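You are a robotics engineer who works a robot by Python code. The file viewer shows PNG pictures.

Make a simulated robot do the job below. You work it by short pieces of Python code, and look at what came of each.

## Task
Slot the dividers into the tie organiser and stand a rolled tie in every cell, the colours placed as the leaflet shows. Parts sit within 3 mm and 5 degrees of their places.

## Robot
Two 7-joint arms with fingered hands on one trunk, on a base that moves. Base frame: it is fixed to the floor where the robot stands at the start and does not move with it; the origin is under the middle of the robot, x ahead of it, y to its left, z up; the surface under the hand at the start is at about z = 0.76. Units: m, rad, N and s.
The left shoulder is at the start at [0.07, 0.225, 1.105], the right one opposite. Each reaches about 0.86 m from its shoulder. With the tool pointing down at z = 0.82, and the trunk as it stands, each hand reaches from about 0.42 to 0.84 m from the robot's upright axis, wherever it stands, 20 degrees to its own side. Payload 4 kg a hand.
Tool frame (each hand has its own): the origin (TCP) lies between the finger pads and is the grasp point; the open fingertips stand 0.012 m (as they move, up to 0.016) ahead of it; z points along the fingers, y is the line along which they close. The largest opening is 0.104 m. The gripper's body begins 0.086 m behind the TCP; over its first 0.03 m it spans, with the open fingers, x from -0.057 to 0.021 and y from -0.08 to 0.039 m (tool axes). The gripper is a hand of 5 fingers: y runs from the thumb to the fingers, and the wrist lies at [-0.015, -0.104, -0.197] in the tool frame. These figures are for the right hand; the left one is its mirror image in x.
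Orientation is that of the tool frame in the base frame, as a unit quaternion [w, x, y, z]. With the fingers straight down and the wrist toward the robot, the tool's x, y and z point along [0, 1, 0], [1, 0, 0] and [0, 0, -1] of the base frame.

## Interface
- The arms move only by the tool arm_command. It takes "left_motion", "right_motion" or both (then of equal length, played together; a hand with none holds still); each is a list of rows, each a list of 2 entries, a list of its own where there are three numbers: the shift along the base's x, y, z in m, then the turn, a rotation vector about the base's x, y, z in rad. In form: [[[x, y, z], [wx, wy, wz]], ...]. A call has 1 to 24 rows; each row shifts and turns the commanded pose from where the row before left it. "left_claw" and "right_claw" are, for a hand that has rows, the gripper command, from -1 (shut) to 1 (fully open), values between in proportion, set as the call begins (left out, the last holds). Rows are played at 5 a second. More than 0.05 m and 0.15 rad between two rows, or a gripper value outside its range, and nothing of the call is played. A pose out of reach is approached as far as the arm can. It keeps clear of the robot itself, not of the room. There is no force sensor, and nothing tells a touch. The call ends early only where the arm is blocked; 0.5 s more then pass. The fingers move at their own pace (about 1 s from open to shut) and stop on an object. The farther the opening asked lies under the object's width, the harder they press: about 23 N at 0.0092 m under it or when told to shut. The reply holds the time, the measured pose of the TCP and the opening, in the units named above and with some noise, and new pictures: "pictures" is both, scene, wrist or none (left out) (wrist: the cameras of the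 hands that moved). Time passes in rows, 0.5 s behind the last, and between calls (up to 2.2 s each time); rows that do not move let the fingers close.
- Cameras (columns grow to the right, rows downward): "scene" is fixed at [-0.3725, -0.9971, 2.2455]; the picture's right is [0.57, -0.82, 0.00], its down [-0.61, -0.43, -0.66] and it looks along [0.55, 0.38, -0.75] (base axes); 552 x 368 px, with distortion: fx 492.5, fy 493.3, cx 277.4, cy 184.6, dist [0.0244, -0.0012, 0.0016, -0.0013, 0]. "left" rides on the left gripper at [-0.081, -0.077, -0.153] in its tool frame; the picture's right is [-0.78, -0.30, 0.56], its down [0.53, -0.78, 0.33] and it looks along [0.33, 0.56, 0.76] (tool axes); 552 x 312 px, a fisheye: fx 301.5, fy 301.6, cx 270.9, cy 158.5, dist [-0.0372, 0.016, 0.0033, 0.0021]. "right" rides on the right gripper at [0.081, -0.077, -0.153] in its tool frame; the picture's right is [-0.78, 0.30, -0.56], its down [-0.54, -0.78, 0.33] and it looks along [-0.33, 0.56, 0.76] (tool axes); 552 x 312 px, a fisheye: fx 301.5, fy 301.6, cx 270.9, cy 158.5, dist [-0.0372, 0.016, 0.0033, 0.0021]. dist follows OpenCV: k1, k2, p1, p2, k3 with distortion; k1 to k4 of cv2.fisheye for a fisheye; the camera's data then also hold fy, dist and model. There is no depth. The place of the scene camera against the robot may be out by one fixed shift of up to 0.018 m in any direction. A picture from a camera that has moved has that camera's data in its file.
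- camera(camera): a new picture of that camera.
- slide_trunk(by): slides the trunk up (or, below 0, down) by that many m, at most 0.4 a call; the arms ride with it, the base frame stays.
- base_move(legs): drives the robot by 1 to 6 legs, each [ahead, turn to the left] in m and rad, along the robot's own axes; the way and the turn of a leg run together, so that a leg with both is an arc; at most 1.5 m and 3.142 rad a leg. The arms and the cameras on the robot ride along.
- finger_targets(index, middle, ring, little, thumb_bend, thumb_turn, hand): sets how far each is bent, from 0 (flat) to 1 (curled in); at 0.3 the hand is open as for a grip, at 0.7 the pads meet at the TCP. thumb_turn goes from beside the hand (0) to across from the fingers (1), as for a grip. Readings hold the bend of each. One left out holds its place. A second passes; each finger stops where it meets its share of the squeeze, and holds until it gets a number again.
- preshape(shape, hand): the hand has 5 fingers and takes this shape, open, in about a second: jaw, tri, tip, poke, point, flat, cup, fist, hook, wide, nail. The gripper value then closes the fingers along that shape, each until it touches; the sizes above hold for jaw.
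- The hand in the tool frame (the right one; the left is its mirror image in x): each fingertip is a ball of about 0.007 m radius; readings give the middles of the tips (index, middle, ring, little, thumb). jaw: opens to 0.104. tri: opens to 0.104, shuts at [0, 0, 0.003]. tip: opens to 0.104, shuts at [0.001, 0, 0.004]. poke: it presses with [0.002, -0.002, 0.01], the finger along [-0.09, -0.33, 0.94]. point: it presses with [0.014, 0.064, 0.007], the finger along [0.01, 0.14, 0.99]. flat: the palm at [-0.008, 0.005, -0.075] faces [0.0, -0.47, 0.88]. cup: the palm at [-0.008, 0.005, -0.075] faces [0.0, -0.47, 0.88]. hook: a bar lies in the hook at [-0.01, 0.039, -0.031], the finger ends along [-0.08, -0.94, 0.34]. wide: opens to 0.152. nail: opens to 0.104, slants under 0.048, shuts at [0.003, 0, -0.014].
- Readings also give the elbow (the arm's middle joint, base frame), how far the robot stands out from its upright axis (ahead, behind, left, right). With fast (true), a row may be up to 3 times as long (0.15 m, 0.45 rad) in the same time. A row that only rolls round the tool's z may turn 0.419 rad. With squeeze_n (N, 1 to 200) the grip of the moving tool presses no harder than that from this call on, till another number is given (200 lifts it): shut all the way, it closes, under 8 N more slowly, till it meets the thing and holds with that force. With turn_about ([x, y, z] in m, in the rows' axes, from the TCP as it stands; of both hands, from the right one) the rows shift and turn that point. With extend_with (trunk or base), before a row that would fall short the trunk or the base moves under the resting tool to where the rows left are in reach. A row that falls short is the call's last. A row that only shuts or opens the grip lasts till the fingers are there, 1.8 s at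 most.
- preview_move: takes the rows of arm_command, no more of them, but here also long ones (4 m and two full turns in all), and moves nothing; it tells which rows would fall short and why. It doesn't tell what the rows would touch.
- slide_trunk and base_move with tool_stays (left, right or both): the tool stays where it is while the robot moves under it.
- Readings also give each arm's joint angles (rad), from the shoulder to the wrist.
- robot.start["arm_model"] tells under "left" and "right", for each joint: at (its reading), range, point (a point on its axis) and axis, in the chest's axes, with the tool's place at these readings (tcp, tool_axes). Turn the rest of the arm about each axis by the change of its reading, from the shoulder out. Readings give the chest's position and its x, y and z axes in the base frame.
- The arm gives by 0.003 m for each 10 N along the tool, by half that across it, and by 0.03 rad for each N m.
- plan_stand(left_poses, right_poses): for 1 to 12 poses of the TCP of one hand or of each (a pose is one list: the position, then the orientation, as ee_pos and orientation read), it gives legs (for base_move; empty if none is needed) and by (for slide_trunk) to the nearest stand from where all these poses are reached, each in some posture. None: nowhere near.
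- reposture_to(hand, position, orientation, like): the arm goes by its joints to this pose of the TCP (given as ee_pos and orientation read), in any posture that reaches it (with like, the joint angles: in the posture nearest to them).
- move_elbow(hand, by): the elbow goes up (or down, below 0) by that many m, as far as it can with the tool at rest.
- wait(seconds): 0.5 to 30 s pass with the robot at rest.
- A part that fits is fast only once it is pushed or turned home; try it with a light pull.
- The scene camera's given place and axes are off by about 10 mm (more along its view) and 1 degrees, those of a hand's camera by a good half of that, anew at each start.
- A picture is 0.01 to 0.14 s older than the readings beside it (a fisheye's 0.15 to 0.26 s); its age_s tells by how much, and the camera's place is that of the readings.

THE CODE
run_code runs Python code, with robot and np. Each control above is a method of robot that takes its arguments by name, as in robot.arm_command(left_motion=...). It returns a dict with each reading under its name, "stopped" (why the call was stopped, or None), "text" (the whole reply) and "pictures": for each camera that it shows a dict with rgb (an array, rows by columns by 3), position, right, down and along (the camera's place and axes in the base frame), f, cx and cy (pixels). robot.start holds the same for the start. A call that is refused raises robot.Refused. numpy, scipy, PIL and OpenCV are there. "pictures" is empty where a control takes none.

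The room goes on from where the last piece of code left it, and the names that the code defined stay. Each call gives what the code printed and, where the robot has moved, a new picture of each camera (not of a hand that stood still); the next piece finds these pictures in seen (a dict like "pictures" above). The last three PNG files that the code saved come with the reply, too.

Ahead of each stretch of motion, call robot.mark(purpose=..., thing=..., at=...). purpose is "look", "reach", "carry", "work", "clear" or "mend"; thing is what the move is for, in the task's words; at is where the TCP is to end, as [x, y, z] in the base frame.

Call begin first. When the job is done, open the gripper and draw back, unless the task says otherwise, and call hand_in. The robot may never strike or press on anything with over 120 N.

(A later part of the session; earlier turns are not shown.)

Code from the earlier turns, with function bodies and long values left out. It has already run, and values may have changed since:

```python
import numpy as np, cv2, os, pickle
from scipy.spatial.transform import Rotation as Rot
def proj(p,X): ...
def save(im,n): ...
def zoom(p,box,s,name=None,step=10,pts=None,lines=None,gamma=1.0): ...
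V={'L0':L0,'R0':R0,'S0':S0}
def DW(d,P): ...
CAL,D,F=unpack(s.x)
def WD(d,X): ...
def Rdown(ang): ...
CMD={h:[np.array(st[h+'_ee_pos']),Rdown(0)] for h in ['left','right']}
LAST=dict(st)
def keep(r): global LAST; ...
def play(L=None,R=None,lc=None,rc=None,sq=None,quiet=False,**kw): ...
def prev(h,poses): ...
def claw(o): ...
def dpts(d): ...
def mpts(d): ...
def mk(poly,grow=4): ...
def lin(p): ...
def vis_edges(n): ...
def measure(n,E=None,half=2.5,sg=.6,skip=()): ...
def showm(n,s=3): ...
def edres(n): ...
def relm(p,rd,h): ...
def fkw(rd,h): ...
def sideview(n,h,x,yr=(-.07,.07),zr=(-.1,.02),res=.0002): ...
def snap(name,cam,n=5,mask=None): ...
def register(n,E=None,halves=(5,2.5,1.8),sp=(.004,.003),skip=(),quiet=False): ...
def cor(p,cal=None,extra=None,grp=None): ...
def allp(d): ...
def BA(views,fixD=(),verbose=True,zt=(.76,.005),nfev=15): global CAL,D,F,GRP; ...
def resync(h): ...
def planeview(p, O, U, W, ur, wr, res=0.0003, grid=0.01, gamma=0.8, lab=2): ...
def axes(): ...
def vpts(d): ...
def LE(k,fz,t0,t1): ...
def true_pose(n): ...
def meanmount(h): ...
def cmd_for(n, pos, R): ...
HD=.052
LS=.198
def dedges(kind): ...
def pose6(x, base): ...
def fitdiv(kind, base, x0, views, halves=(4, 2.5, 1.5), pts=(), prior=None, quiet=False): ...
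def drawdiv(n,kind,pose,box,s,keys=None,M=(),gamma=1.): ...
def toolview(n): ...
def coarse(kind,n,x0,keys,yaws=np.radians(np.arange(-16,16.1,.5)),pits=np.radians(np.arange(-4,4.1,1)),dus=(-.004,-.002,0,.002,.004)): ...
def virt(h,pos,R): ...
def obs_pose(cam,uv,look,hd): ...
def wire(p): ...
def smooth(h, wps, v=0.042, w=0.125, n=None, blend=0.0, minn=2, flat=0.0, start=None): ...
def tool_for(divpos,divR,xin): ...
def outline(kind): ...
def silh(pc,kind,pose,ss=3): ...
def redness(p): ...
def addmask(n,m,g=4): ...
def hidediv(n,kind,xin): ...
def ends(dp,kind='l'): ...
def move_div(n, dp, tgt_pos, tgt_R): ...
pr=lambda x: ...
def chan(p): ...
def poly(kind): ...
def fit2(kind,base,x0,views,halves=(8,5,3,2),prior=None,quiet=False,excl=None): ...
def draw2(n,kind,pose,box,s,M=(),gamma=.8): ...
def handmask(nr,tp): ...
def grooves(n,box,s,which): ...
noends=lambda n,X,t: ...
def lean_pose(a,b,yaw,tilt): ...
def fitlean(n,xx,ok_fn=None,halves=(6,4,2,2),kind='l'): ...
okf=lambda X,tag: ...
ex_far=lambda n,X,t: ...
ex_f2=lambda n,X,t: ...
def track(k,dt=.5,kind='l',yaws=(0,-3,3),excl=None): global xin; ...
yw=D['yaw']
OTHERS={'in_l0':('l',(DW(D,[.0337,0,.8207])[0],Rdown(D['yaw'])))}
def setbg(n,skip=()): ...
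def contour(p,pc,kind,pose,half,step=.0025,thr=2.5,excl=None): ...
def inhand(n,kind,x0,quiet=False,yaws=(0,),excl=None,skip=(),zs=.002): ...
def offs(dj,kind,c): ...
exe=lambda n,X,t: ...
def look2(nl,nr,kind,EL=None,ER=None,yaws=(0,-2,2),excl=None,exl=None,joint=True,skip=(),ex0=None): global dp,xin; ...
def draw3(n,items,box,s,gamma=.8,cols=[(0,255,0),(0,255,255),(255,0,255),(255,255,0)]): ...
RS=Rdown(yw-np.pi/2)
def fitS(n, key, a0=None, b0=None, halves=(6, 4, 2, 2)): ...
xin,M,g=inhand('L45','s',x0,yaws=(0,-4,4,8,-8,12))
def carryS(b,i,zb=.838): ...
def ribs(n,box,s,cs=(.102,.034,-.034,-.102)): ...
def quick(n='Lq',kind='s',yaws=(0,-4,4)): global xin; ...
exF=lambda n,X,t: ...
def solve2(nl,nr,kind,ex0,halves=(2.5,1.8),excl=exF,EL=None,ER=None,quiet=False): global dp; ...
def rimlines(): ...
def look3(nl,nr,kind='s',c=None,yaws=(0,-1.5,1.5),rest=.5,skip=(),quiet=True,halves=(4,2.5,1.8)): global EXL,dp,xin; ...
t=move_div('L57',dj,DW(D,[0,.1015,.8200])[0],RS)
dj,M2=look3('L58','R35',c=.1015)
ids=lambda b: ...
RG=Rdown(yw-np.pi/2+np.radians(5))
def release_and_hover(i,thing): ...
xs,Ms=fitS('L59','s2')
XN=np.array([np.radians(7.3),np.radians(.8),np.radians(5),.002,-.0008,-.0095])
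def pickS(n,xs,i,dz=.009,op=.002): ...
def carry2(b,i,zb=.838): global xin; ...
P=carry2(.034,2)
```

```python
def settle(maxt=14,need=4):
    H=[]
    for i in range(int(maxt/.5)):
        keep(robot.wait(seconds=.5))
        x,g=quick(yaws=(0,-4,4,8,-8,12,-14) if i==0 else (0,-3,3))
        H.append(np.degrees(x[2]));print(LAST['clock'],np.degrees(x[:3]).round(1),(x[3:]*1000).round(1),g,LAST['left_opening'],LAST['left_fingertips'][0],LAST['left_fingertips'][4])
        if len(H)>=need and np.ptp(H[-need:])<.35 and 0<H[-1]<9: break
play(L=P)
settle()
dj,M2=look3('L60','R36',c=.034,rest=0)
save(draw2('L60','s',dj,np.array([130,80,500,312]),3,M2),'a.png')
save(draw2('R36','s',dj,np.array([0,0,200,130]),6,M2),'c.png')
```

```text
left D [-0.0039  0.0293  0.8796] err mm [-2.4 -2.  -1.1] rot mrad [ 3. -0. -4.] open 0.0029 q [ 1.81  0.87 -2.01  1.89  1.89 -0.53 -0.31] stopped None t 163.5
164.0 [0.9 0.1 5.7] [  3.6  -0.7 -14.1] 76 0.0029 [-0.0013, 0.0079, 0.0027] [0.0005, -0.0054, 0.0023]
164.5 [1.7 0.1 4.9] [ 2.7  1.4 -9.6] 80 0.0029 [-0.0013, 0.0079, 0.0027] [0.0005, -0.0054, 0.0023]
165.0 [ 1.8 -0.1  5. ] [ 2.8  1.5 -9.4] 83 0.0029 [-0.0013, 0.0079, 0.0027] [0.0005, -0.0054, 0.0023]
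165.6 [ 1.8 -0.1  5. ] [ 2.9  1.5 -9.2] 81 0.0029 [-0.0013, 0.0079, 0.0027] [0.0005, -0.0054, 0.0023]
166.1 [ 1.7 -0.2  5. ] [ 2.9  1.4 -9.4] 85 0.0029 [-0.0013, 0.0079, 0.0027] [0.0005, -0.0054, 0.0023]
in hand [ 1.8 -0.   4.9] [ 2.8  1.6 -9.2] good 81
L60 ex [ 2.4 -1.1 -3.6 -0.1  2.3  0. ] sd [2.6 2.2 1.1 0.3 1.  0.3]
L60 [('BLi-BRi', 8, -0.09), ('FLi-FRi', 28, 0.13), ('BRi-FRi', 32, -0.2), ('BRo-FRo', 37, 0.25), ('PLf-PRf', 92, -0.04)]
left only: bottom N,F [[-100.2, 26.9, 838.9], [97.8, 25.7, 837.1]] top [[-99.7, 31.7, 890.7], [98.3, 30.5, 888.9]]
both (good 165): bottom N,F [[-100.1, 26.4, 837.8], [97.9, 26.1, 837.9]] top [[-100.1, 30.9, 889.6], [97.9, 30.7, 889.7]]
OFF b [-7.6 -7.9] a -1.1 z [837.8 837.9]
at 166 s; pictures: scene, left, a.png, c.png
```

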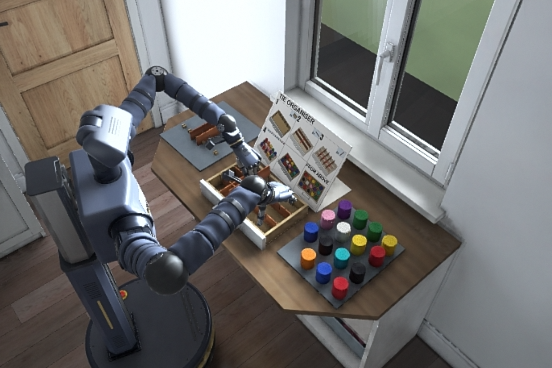

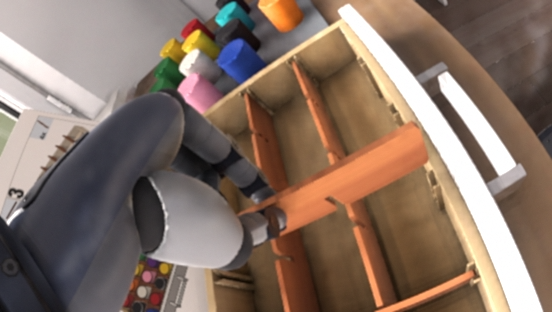

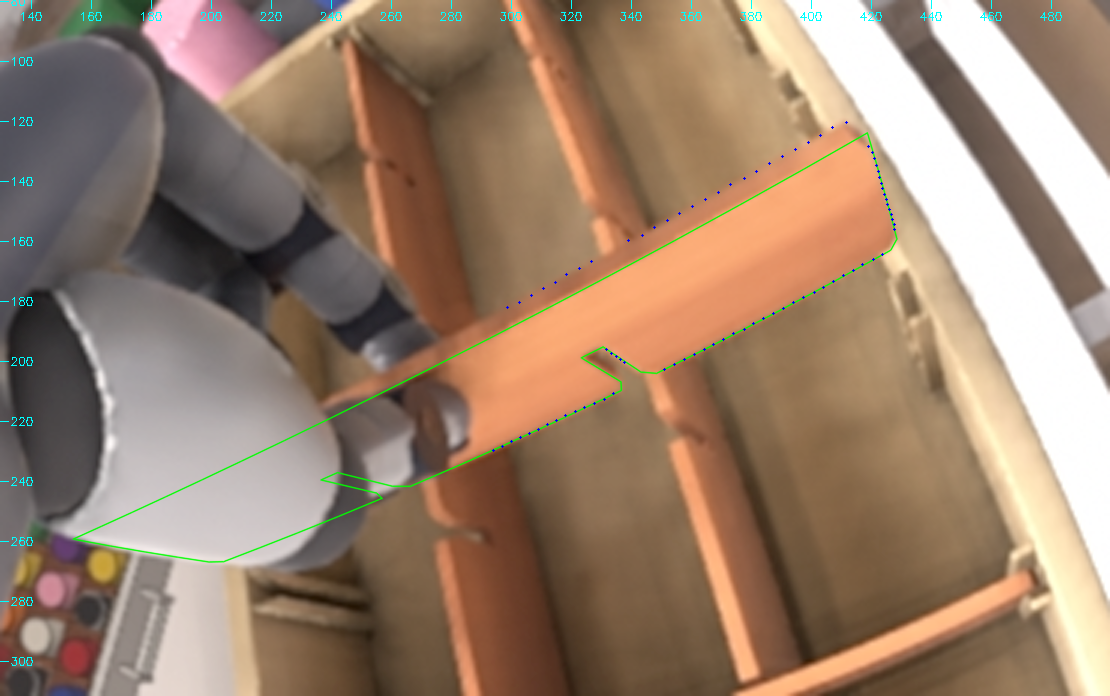

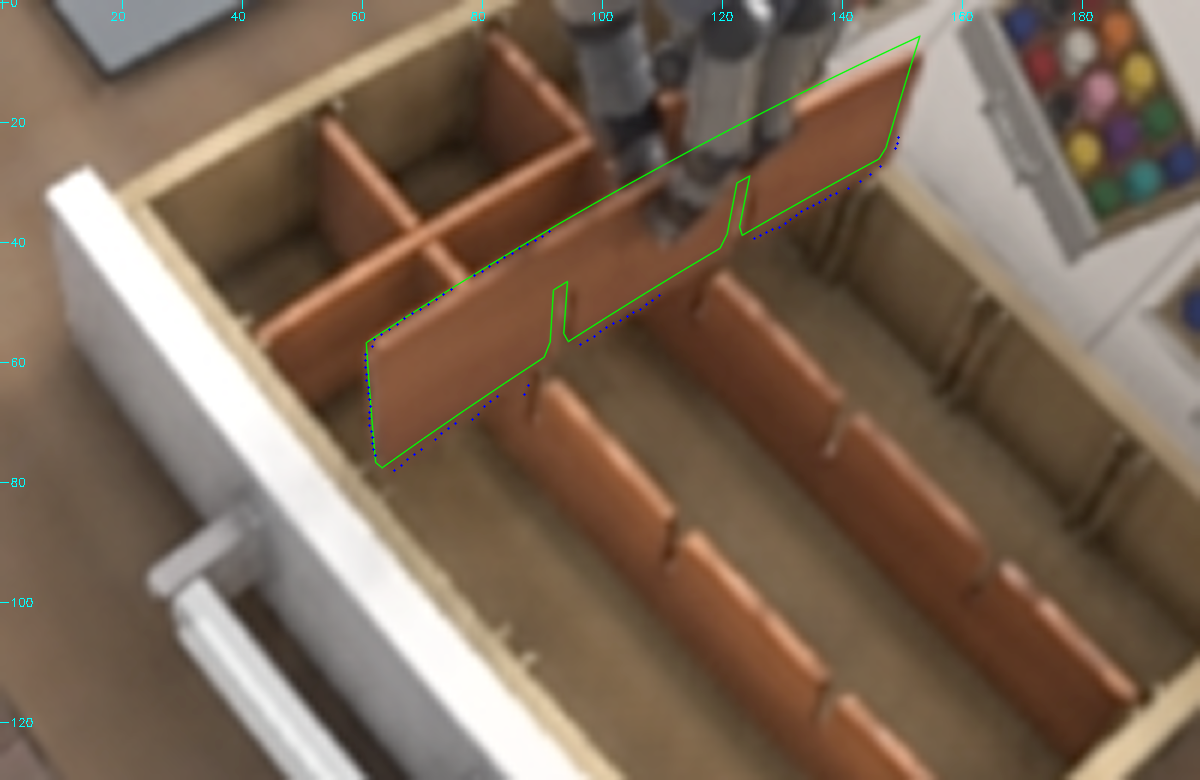

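```python
def ribs(n,box,s,cs=(.1015,.034,-.034,-.1015),dj=None):
    pts=[DW(D,[sg*(D['A']-.002),c+e,.8253])[0] for sg in (-1,1) for c in cs for e in (-.0056,.0056)]
    c=zoom(cor(V[n]),np.array(box),s,gamma=.7,step=20) if dj is None else draw2(n,'s',dj,np.array(box),s)
    for q in proj(cor(V[n]),np.array(pts)): cv2.circle(c,tuple(np.round((q-box[:2]+.5)*s-.5).astype(int).tolist()),3,(0,0,255),-1)
    return c
t=move_div('L60',dj,DW(D,[0,.034,.8290+HD])[0],RS)
print(WD(D,[CMD['left'][0],t[0]]).round(4), np.degrees(Rot.from_matrix(t[1]@CMD['left'][1].T).as_rotvec()).round(2))
play(L=smooth('left',[t],n=4))
dj,M2=look3('L61','R37',c=.034)
save(ribs('L61',[340,60,500,312],4,dj=dj),'a.png')
save(ribs('R37',[20,0,200,130],6,dj=dj),'c.png')
```

```text
[[-0.002   0.0318  0.8807]
 [-0.0009  0.0358  0.8722]] [ 4.89 -1.09  0.08]
left D [-0.0007  0.0353  0.8722] err mm [ 0.1 -0.5  0. ] rot mrad [-1. -1. -3.] open 0.0029 q [ 1.84  0.83 -2.04  1.87  1.86 -0.59 -0.26] stopped None t 167.1
in hand [ 1.7 -0.1  4.9] [ 2.8  1.4 -9.2] good 84
L61 ex [ 2.2 -1.4 -3.2  0.3  2.4 -0.7] sd [2.6 2.1 1.1 0.3 1.  0.3]
L61 [('BLi-BRi', 7, -0.1), ('FLi-FRi', 32, 0.13), ('BRi-FRi', 37, -0.17), ('BRo-FRo', 37, 0.23), ('PLf-PRf', 84, -0.06)]
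left only: bottom N,F [[-98.3, 36.3, 830.7], [99.7, 35.4, 828.6]] top [[-97.7, 36.8, 882.7], [100.3, 35.9, 880.6]]
both (good 145): bottom N,F [[-98.3, 35.5, 828.6], [99.7, 35.3, 827.9]] top [[-98.1, 35.6, 880.6], [99.9, 35.3, 879.9]]
OFF b [1.5 1.3] a 0.7 z [828.6 827.9]
at 168 s; pictures: scene, left, a.png, c.png
```

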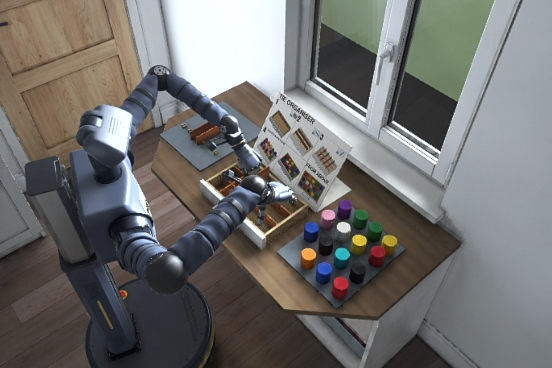

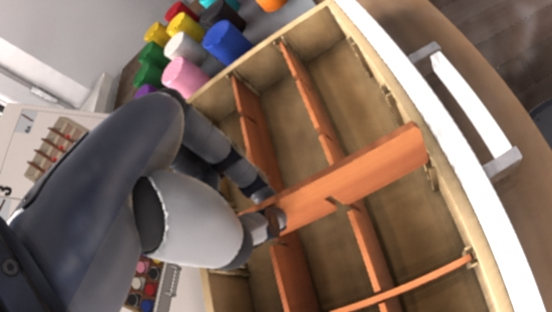

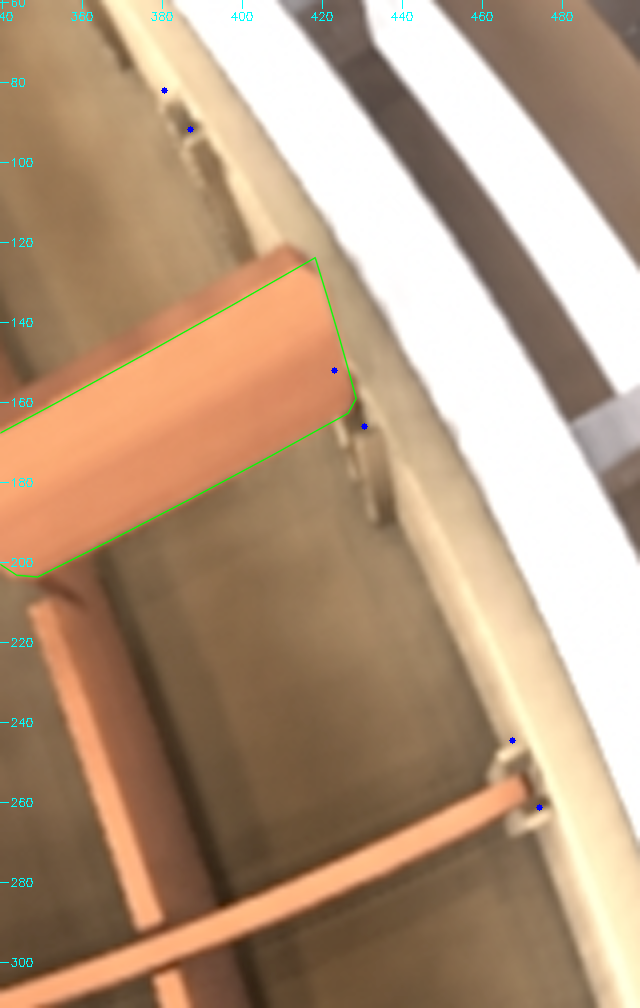

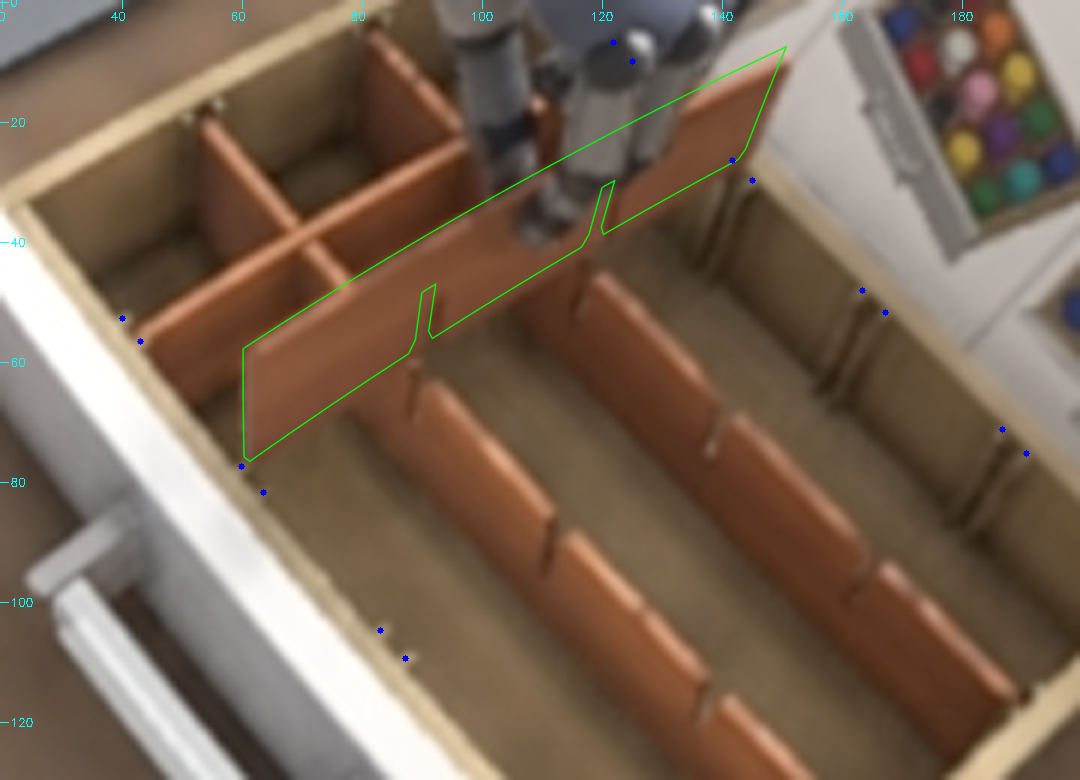

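```python
def insertS(nl,dj,c,i,names,bshift=0.):
    robot.mark(purpose='work',thing='short divider %d, into its grooves'%i,at=(CMD['left'][0]-[0,0,.06]).tolist())
    t=move_div(nl,dj,DW(D,[0,c+bshift,.810+HD])[0],RS)
    play(L=smooth('left',[t],n=4))
    dj,M2=look3(names[0],names[1],c=c)
    o=offs(dj,'s',c+bshift)
    if np.abs(o[0]).max()>.003 or np.abs(o[2]-.810).max()>.004:
        print('NOT IN');save(draw2(names[0],'s',dj,np.array([130,80,500,312]),3,M2),'a.png');save(zoom(V[names[1]],np.array([20,0,220,150]),6,gamma=.8),'c.png');return dj,False
    z=WD(D,[dj[0]])[0][2];c0,R0=CMD['left']
    play(L=smooth('left',[(c0+[0,0,.8200-z],R0)],n=9))
    dj,M2=look3(names[2],names[3],c=c)
    save(draw3(names[2],[('s',ids(c))],np.array([180,60,520,312]),3),'a.png')
    save(zoom(V[names[2]],np.array([180,60,520,312]),3,gamma=.8),'b.png')
    save(zoom(V[names[3]],np.array([20,0,220,150]),6,gamma=.8),'c.png')
    return dj,True
dj,ok=insertS('L61',dj,.034,2,['L62','R38','L63','R39'],bshift=.001)
```

```text
left D [-0.0037  0.0347  0.8531] err mm [-2.1 -0.2 -0.8] rot mrad [-1.  3. -6.] open 0.003 q [ 1.8   0.82 -2.05  1.87  1.82 -0.56 -0.26] stopped None t 168.8
in hand [1.1 5.6 4.9] [  1.7   1.1 -10. ] good 77
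L62 ex [ 1.2  0.2 -3.5  0.1  0.9 -0.2] sd [2.5 2.2 1.2 0.3 1.  0.3]
L62 [('BLi-BRi', 8, 0.01), ('FLi-FRi', 27, -0.08), ('BRi-FRi', 34, -0.19), ('BRo-FRo', 33, 0.22), ('PLf-PRf', 79, 0.09)]
left only: bottom N,F [[-96.1, 35.1, 803.9], [101.1, 34.5, 821.4]] top [[-100.7, 35.9, 855.7], [96.5, 35.3, 873.2]]
both (good 131): bottom N,F [[-95.7, 33.9, 800.8], [101.1, 35.1, 822.4]] top [[-101.4, 34.2, 852.4], [95.4, 35.4, 874.1]]
OFF b [-0.1  1.1] a 2.7 z [800.8 822.4]
NOT IN
at 169 s; pictures: scene, left, a.png, c.png
```

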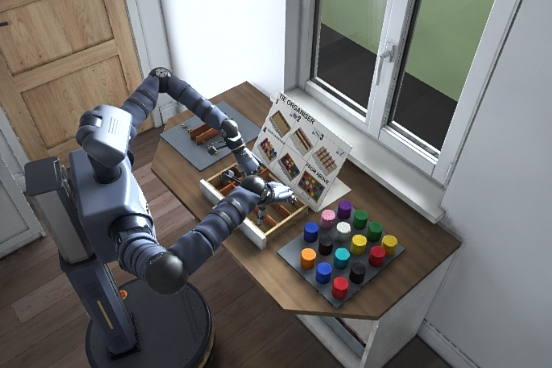

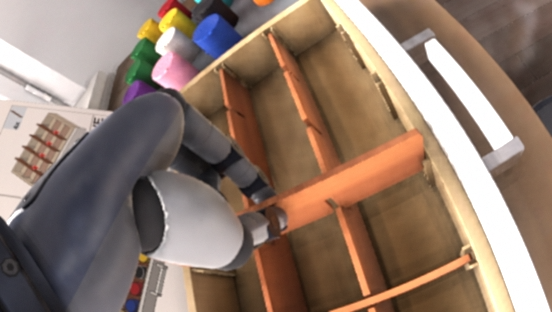

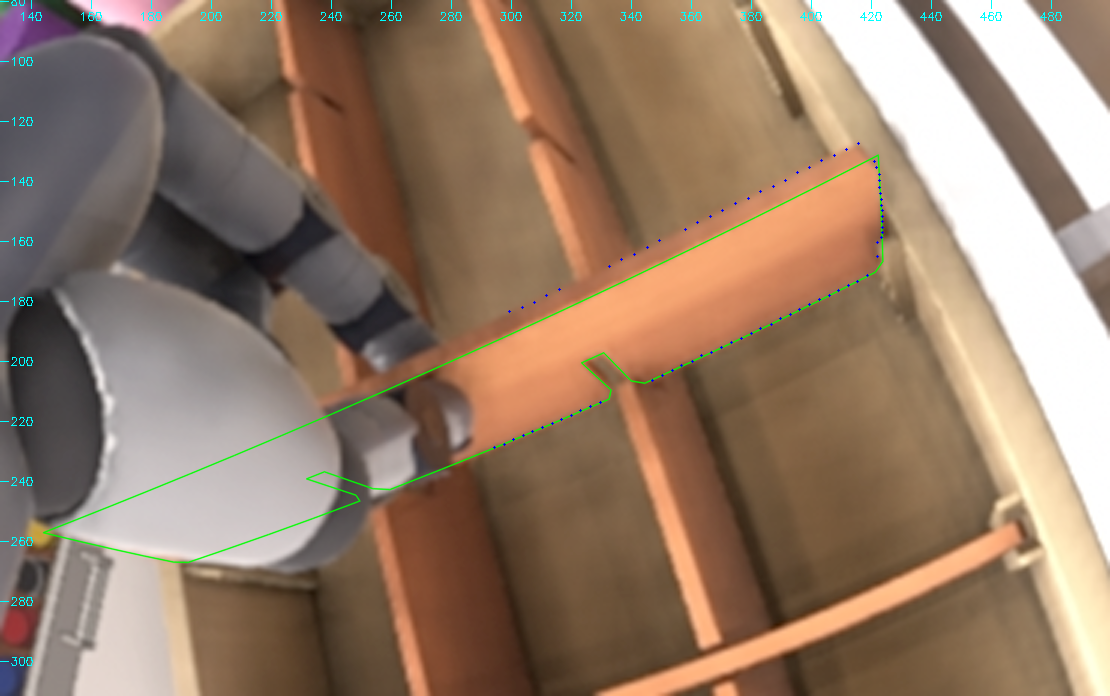

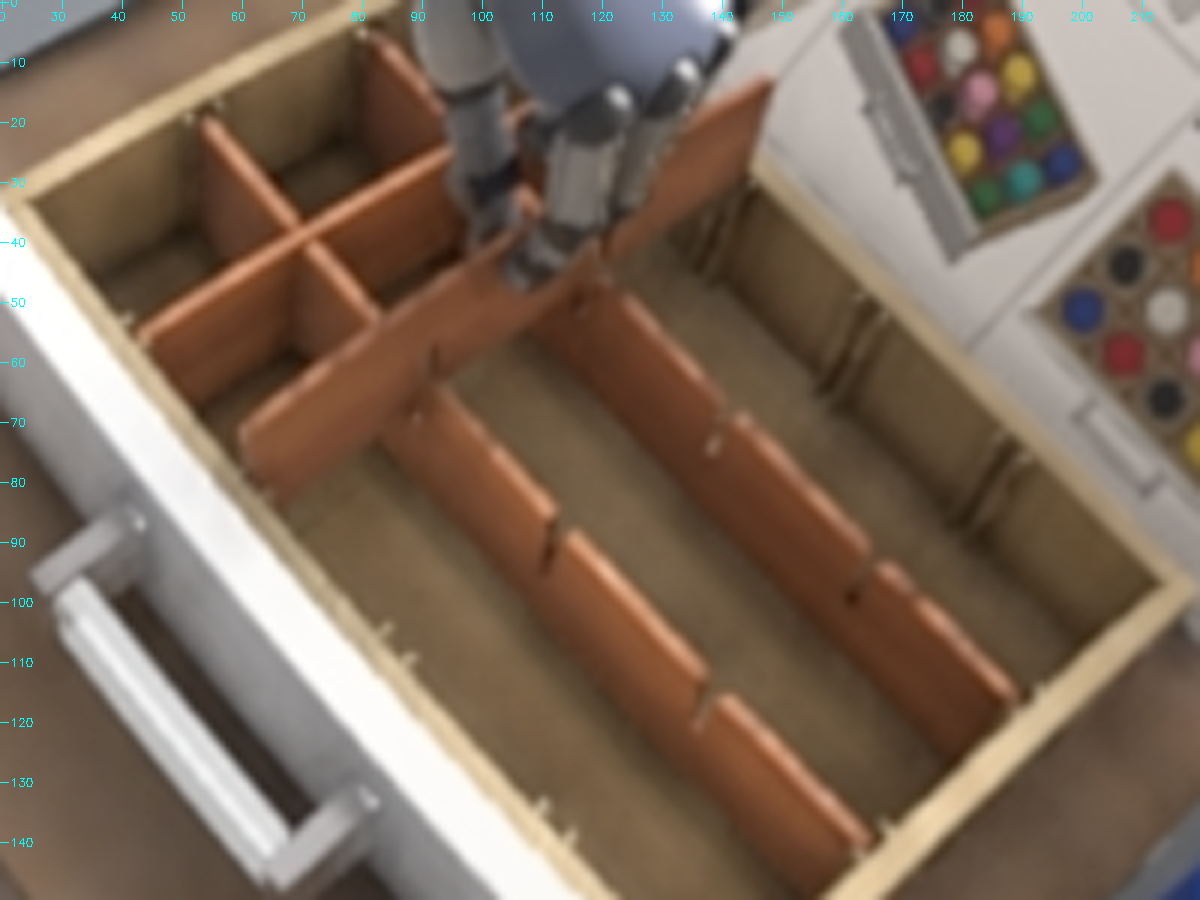

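```python
robot.mark(purpose='mend',thing='short divider 2, far corner on the rim',at=(CMD['left'][0]+[0,0,.007]).tolist())
t=move_div('L62',dj,DW(D,[-.0003,.034,.8190+HD])[0],RS)
print(WD(D,[CMD['left'][0],t[0]]).round(4), np.degrees(Rot.from_matrix(t[1]@CMD['left'][1].T).as_rotvec()).round(2))
play(L=smooth('left',[t],n=5))
dj,M2=look3('L63','R39',c=.034)
save(draw2('L63','s',dj,np.array([130,80,500,312]),3,M2),'a.png');save(draw2('R39','s',dj,np.array([20,0,220,150]),6,M2),'c.png')
```

```text
[[-0.0018  0.0354  0.8539]
 [-0.0001  0.0346  0.8616]] [ 1.73  6.06 -0.33]
left D [-0.0014  0.0345  0.8612] err mm [-1.3  0.2 -0.4] rot mrad [-1. -0. -3.] open 0.003 q [ 1.75  0.81 -1.97  1.78  2.   -0.67 -0.37] stopped None t 170.4
in hand [1.1 7.3 4.7] [  1.7   0.5 -11.6] good 77
L63 ex [ 1.5 -1.  -3.7  0.7  1.6  0.9] sd [2.5 2.2 1.3 0.3 1.  0.2]
L63 [('BLi-BRi', 8, -0.06), ('FLi-FRi', 26, 0.08), ('BRi-FRi', 36, -0.2), ('BRo-FRo', 38, 0.24), ('PLf-PRf', 85, -0.0)]
left only: bottom N,F [[-96.9, 35.3, 820.2], [101.1, 34.8, 822.6]] top [[-97.6, 35.6, 872.2], [100.4, 35.1, 874.6]]
both (good 140): bottom N,F [[-97.2, 34.0, 816.2], [100.7, 35.0, 822.5]] top [[-98.8, 33.6, 868.2], [99.1, 34.6, 874.4]]
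OFF b [-0.  1.] a 1.7 z [816.2 822.5]
at 171 s; pictures: scene, left, a.png, c.png
```

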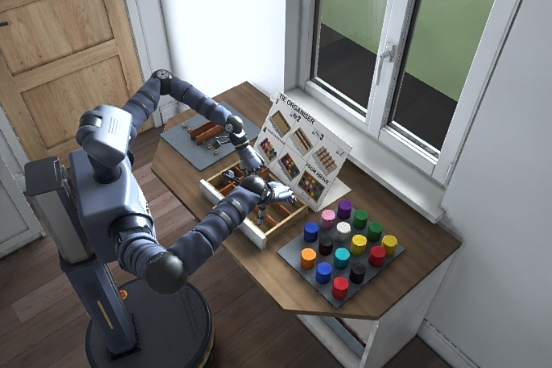

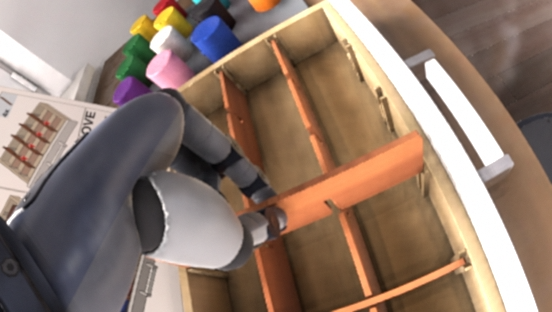

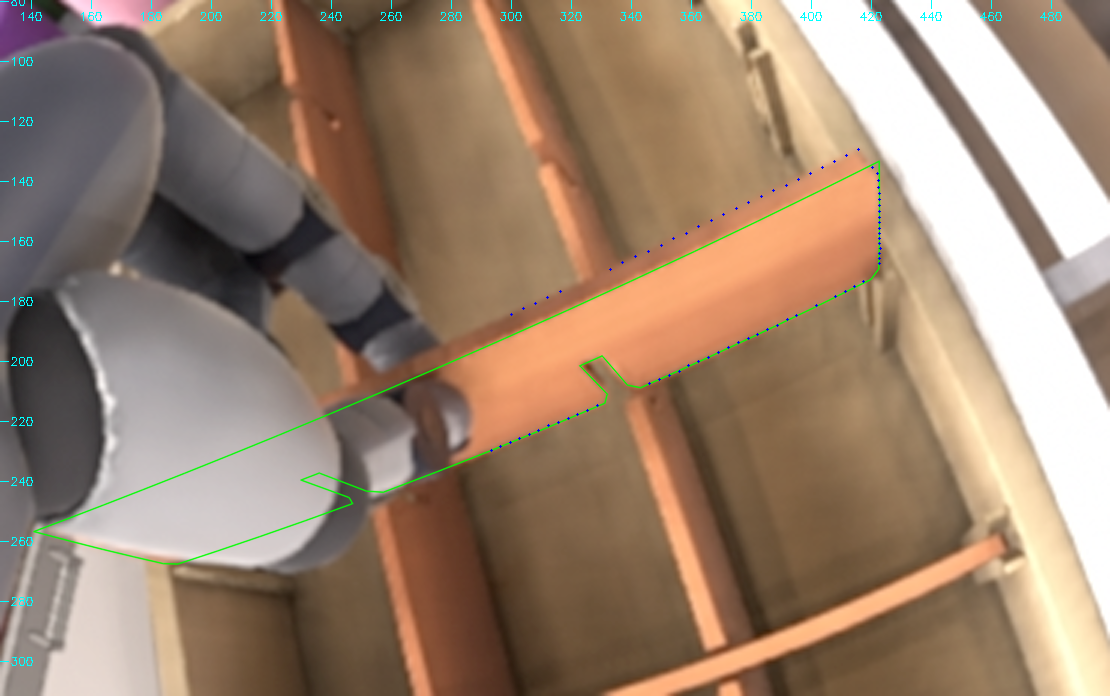

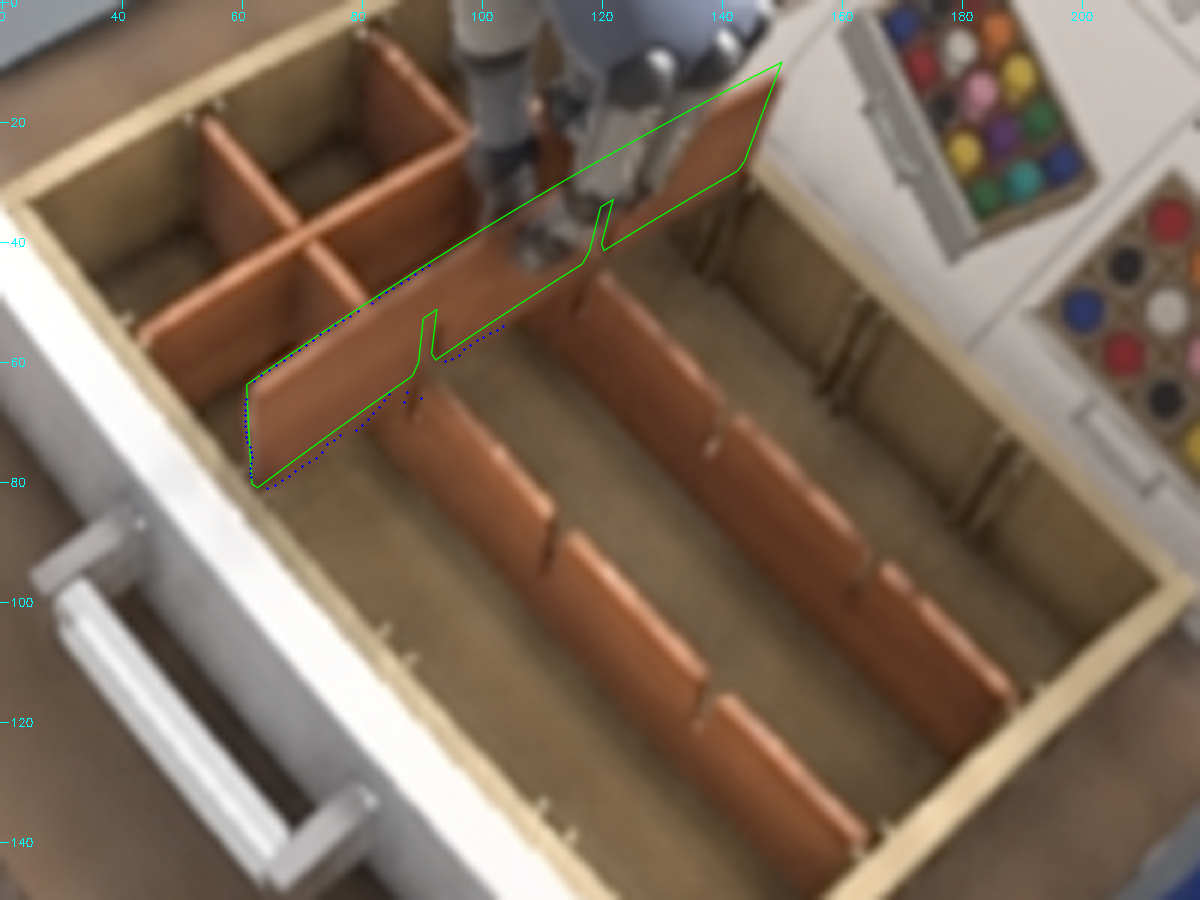

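```python
t1=move_div('L63',dj,DW(D,[-.0006,.034,.8225+HD])[0],RS)
t2=(t1[0]-[0,0,.011],t1[1])
print(WD(D,[CMD['left'][0],t1[0]]).round(4), np.degrees(Rot.from_matrix(t1[1]@CMD['left'][1].T).as_rotvec()).round(2))
play(L=smooth('left',[t1],n=2)+[t1]+smooth('left',[t2],n=3,start=t1))
dj,M2=look3('L64','R40',c=.034)
save(draw2('L64','s',dj,np.array([130,80,500,312]),3,M2),'a.png');save(draw2('R40','s',dj,np.array([20,0,220,150]),6,M2),'c.png')
```

```text
[[-0.0001  0.0346  0.8616]
 [-0.0011  0.0344  0.8648]] [ 0.02  1.85 -0.29]
left D [-0.0027  0.0353  0.853 ] err mm [-1.3  1.2 -0.8] rot mrad [-5.  2.  2.] open 0.003 q [ 1.72  0.81 -1.96  1.75  2.04 -0.67 -0.42] stopped None t 172.3
in hand [ 1.2 -0.2  4.8] [  3.3  -0.3 -12.6] good 76
L64 ex [ 2.2 -0.5 -4.1 -0.4  2.7  0.3] sd [2.5 2.1 1.3 0.3 1.  0.2]
L64 [('BLi-BRi', 7, -0.06), ('FLi-FRi', 37, -0.03), ('BRi-FRi', 37, -0.17), ('BRo-FRo', 39, 0.23), ('PLf-PRf', 85, 0.08)]
left only: bottom N,F [[-102.7, 36.7, 829.5], [93.1, 35.2, 799.9]] top [[-94.9, 37.8, 880.9], [100.8, 36.3, 851.3]]
both (good 152): bottom N,F [[-103.8, 35.0, 824.7], [92.2, 33.9, 796.6]] top [[-96.4, 35.1, 876.2], [99.6, 34.0, 848.1]]
OFF b [ 1.  -0.1] a -5.8 z [824.7 796.6]
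at 173 s; pictures: scene, left, a.png, c.png
```

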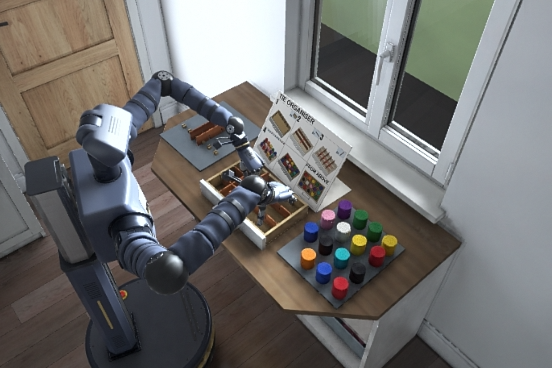

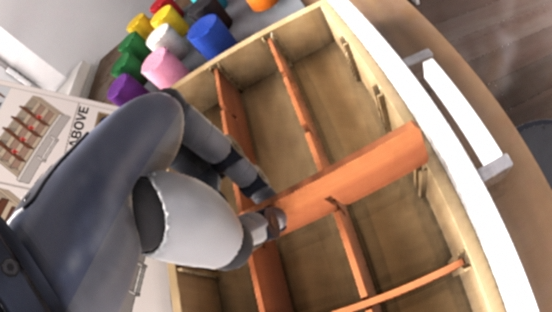

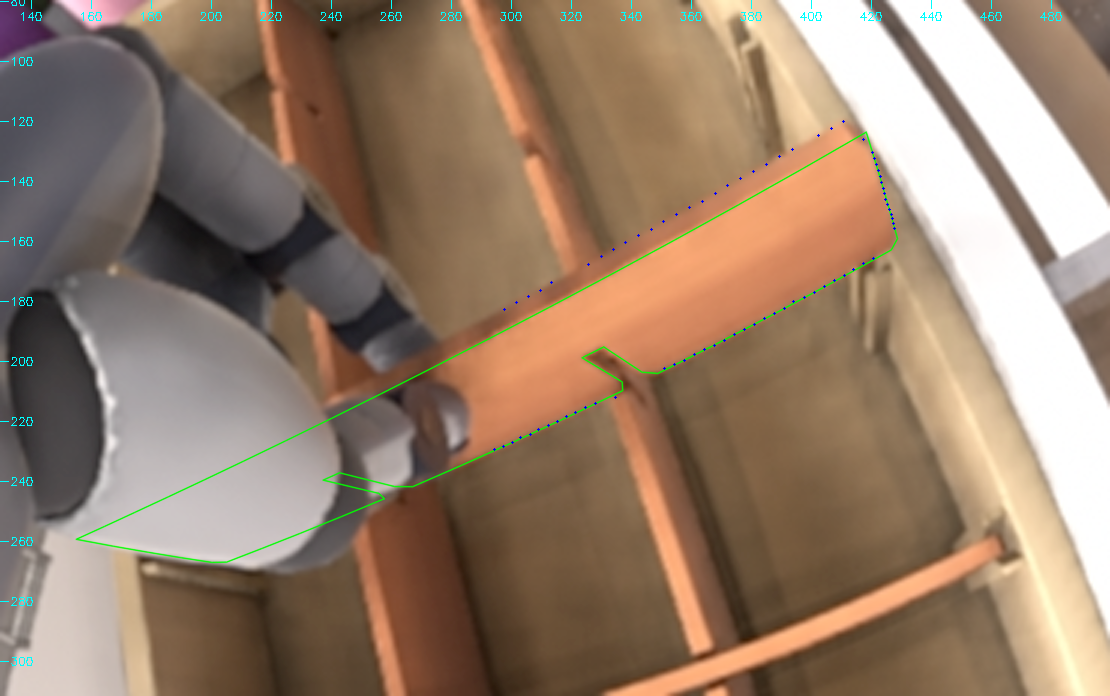

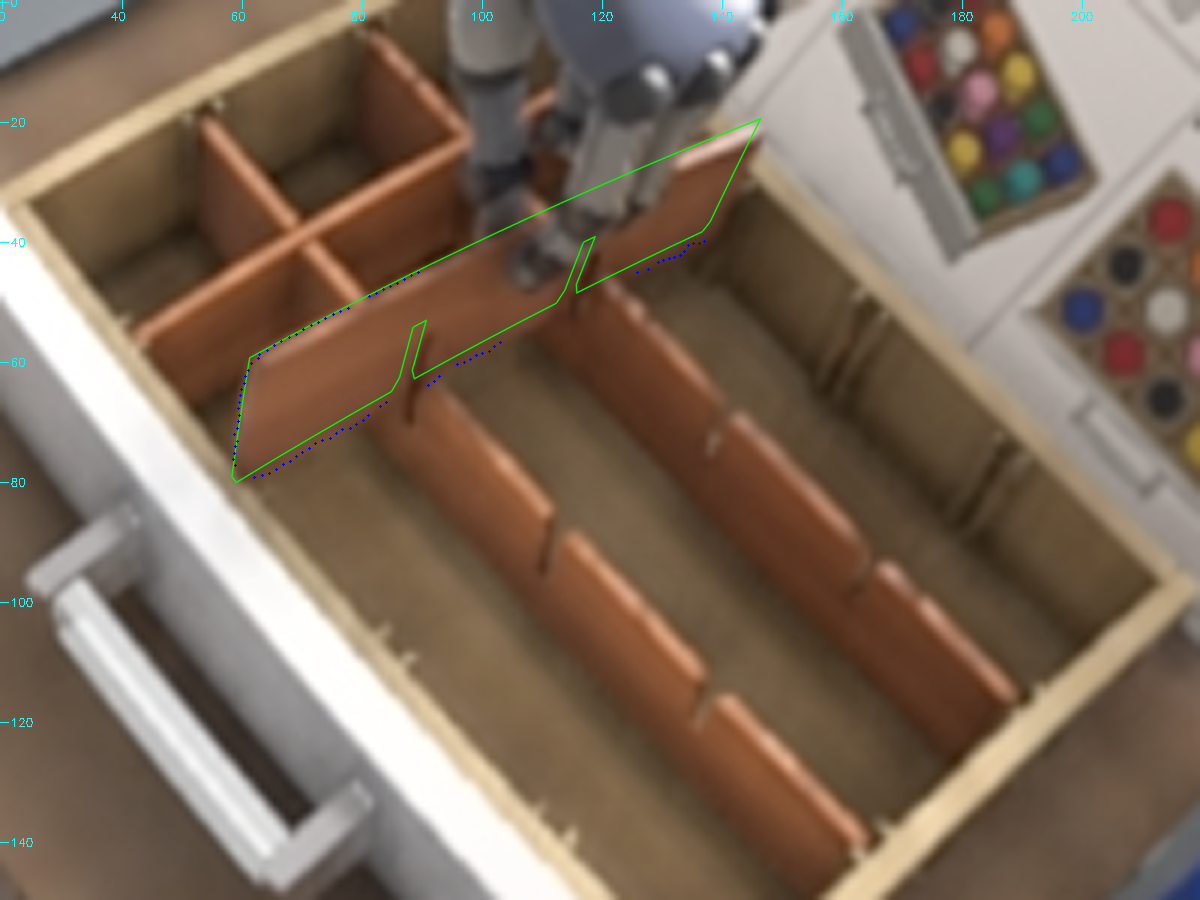

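```python
def poseN(aN,zN,b,phi):
    R=RS@Rot.from_rotvec([0,-np.radians(phi),0]).as_matrix()
    return DW(D,[aN,b,zN])[0]-R@[-LS/2,0,HD],R
tg=poseN(-.0982,.8275,.034,3.5);ends(tg,'s')
t1=move_div('L64',dj,*tg)
print(WD(D,[CMD['left'][0],t1[0]]).round(4), np.degrees(Rot.from_matrix(t1[1]@CMD['left'][1].T).as_rotvec()).round(2))
robot.mark(purpose='mend',thing='short divider 2, near corner on the rim',at=t1[0].tolist())
play(L=smooth('left',[t1],n=5))
dj,M2=look3('L65','R41',c=.034)
save(draw2('L65','s',dj,np.array([300,90,500,240]),6,M2),'a.png');save(draw2('R41','s',dj,np.array([20,0,220,150]),6,M2),'c.png')
```

```text
bottom N,F [[-98.2, 34.0, 827.5], [99.4, 34.0, 815.4]] top [[-95.0, 34.0, 879.4], [102.6, 34.0, 867.3]]
[[-0.0011  0.0344  0.8538]
 [ 0.0018  0.0339  0.8648]] [-0.9  -4.57  0.3 ]
left D [0.0009 0.0337 0.8656] err mm [-0.9 -0.   0.8] rot mrad [ 3.  6. -4.] open 0.003 q [ 1.78  0.82 -2.    1.8   1.94 -0.63 -0.34] stopped None t 174.1
in hand [ 0.9 -2.1  4.9] [  3.8  -1.1 -14.2] good 76
L65 ex [ 1.7 -0.8 -3.   0.9  1.9  0.5] sd [2.5 2.1 1.3 0.3 1.  0.3]
L65 [('BLi-BRi', 7, -0.07), ('FLi-FRi', 27, 0.06), ('BRi-FRi', 37, -0.15), ('BRo-FRo', 37, 0.2), ('PLf-PRf', 84, 0.01)]
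left only: bottom N,F [[-97.9, 37.1, 837.3], [99.0, 35.5, 816.7]] top [[-92.5, 38.1, 889.0], [104.4, 36.5, 868.4]]
both (good 138): bottom N,F [[-98.8, 34.9, 831.3], [98.2, 33.7, 811.8]] top [[-93.7, 34.6, 883.0], [103.3, 33.5, 863.5]]
OFF b [ 0.9 -0.3] a -0.3 z [831.3 811.8]
at 175 s; pictures: scene, left, a.png, c.png
```

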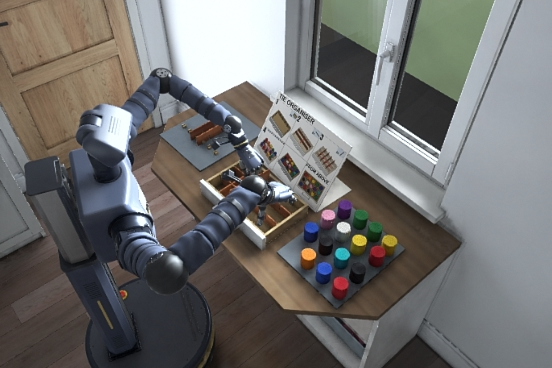

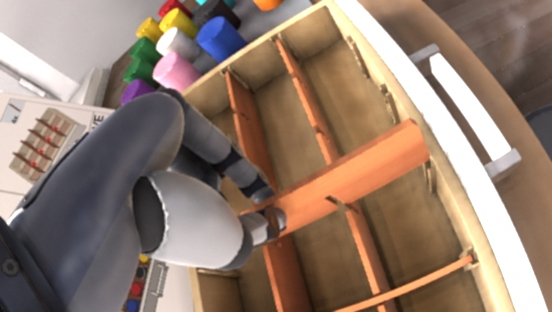

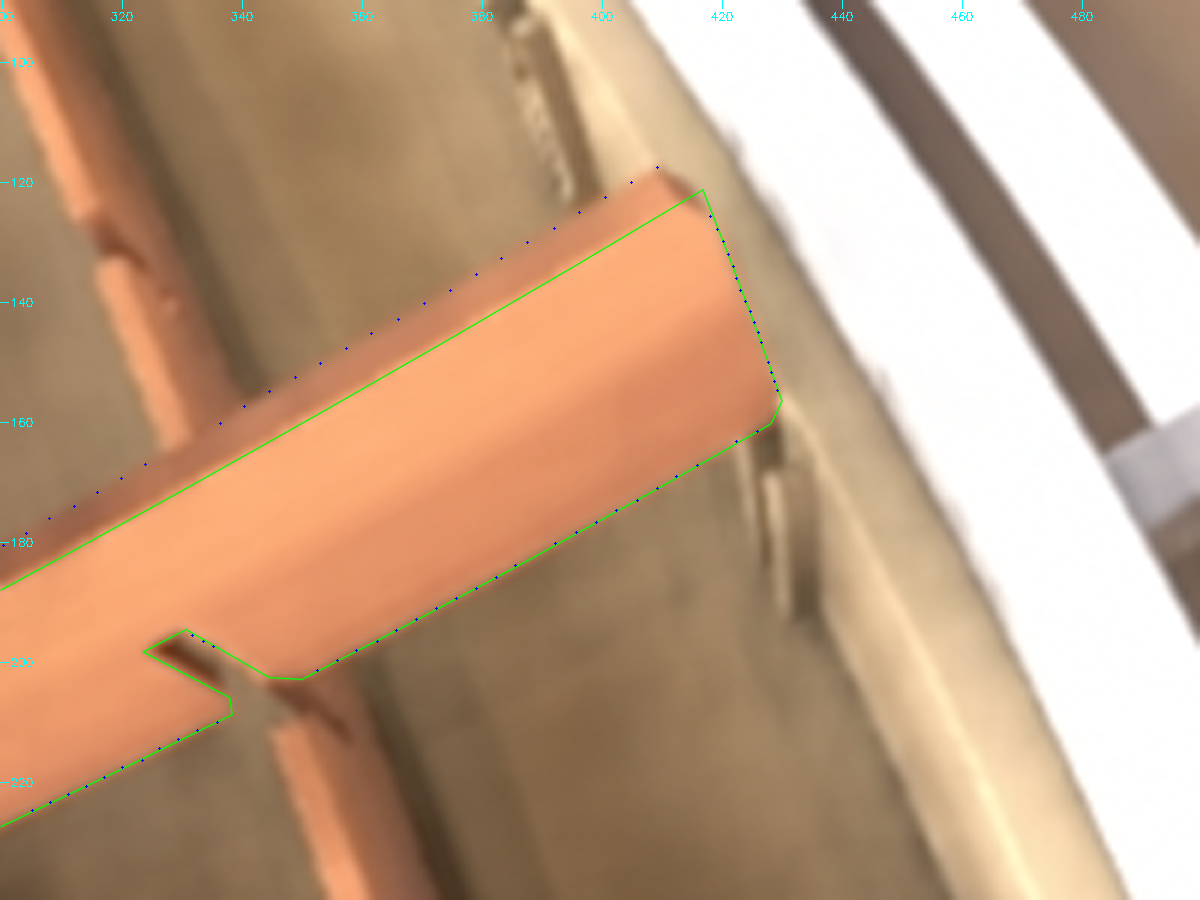

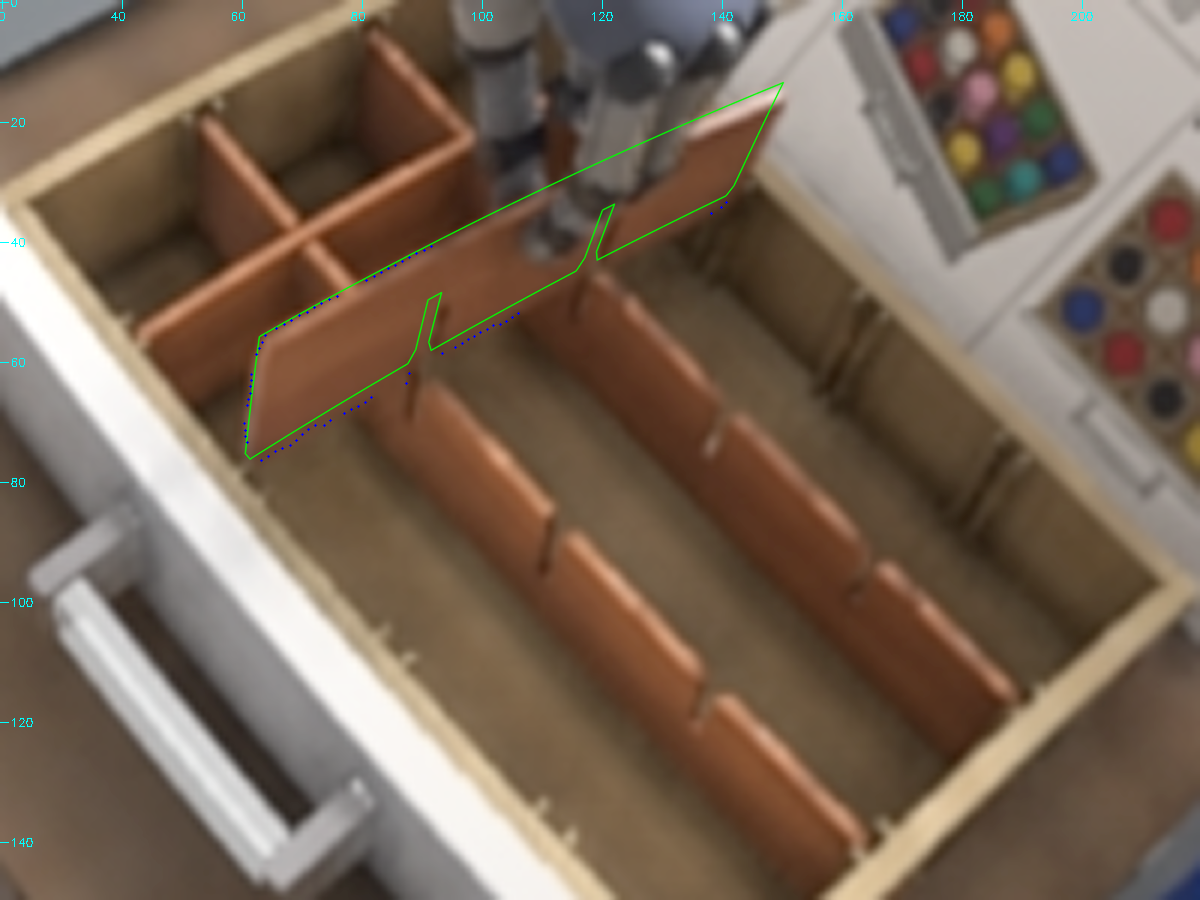

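```python
def repitch(dj,deg):
    o,R=dj;pv=o+R@[0,0,.0125];R2=R@Rot.from_rotvec([0,np.radians(deg),0]).as_matrix();return pv-R2@[0,0,.0125],R2
du=repitch(dj,2.0);ends(du,'s')
t1=move_div('L65',du,*poseN(-.0981,.8235,.034,2.0));t2=move_div('L65',du,*poseN(-.0986,.810,.034,.5))
print(WD(D,[CMD['left'][0],t1[0],t2[0]]).round(4))
play(L=smooth('left',[t1],n=3)+smooth('left',[t2],n=4,start=t1))
dj,M2=look3('L66','R42',c=.034)
save(draw2('L66','s',dj,np.array([300,90,500,240]),6,M2),'a.png');save(draw2('R42','s',dj,np.array([20,0,220,150]),6,M2),'c.png')
```

```text
bottom N,F [[-97.8, 34.9, 827.7], [99.8, 33.7, 815.1]] top [[-94.4, 34.7, 879.6], [103.2, 33.5, 867.0]]
[[ 0.0018  0.0339  0.8648]
 [ 0.0003  0.0338  0.8634]
 [-0.0013  0.0338  0.8525]]
left D [-0.0016  0.0332  0.8539] err mm [-0.4 -0.4  1.4] rot mrad [-1. -2. -0.] open 0.003 q [ 1.79  0.82 -2.05  1.86  1.81 -0.56 -0.24] stopped None t 176.2
in hand [1.9 0.2 5.1] [  3.1   0.1 -12.1] good 79
L66 ex [ 2.3 -0.9 -3.   0.9  1.8  0.1] sd [2.5 2.1 1.3 0.3 1.  0.2]
L66 [('BLi-BRi', 8, -0.01), ('FLi-FRi', 32, -0.07), ('BRi-FRi', 35, -0.19), ('BRo-FRo', 34, 0.24), ('PLf-PRf', 78, 0.08)]
left only: bottom N,F [[-98.2, 35.3, 815.2], [99.8, 34.4, 813.9]] top [[-97.9, 35.6, 867.2], [100.1, 34.7, 865.9]]
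both (good 141): bottom N,F [[-98.3, 33.6, 810.7], [99.7, 33.9, 811.9]] top [[-98.6, 33.1, 862.7], [99.4, 33.3, 863.9]]
OFF b [-0.4 -0.1] a 0.7 z [810.7 811.9]
at 177 s; pictures: scene, left, a.png, c.png
```

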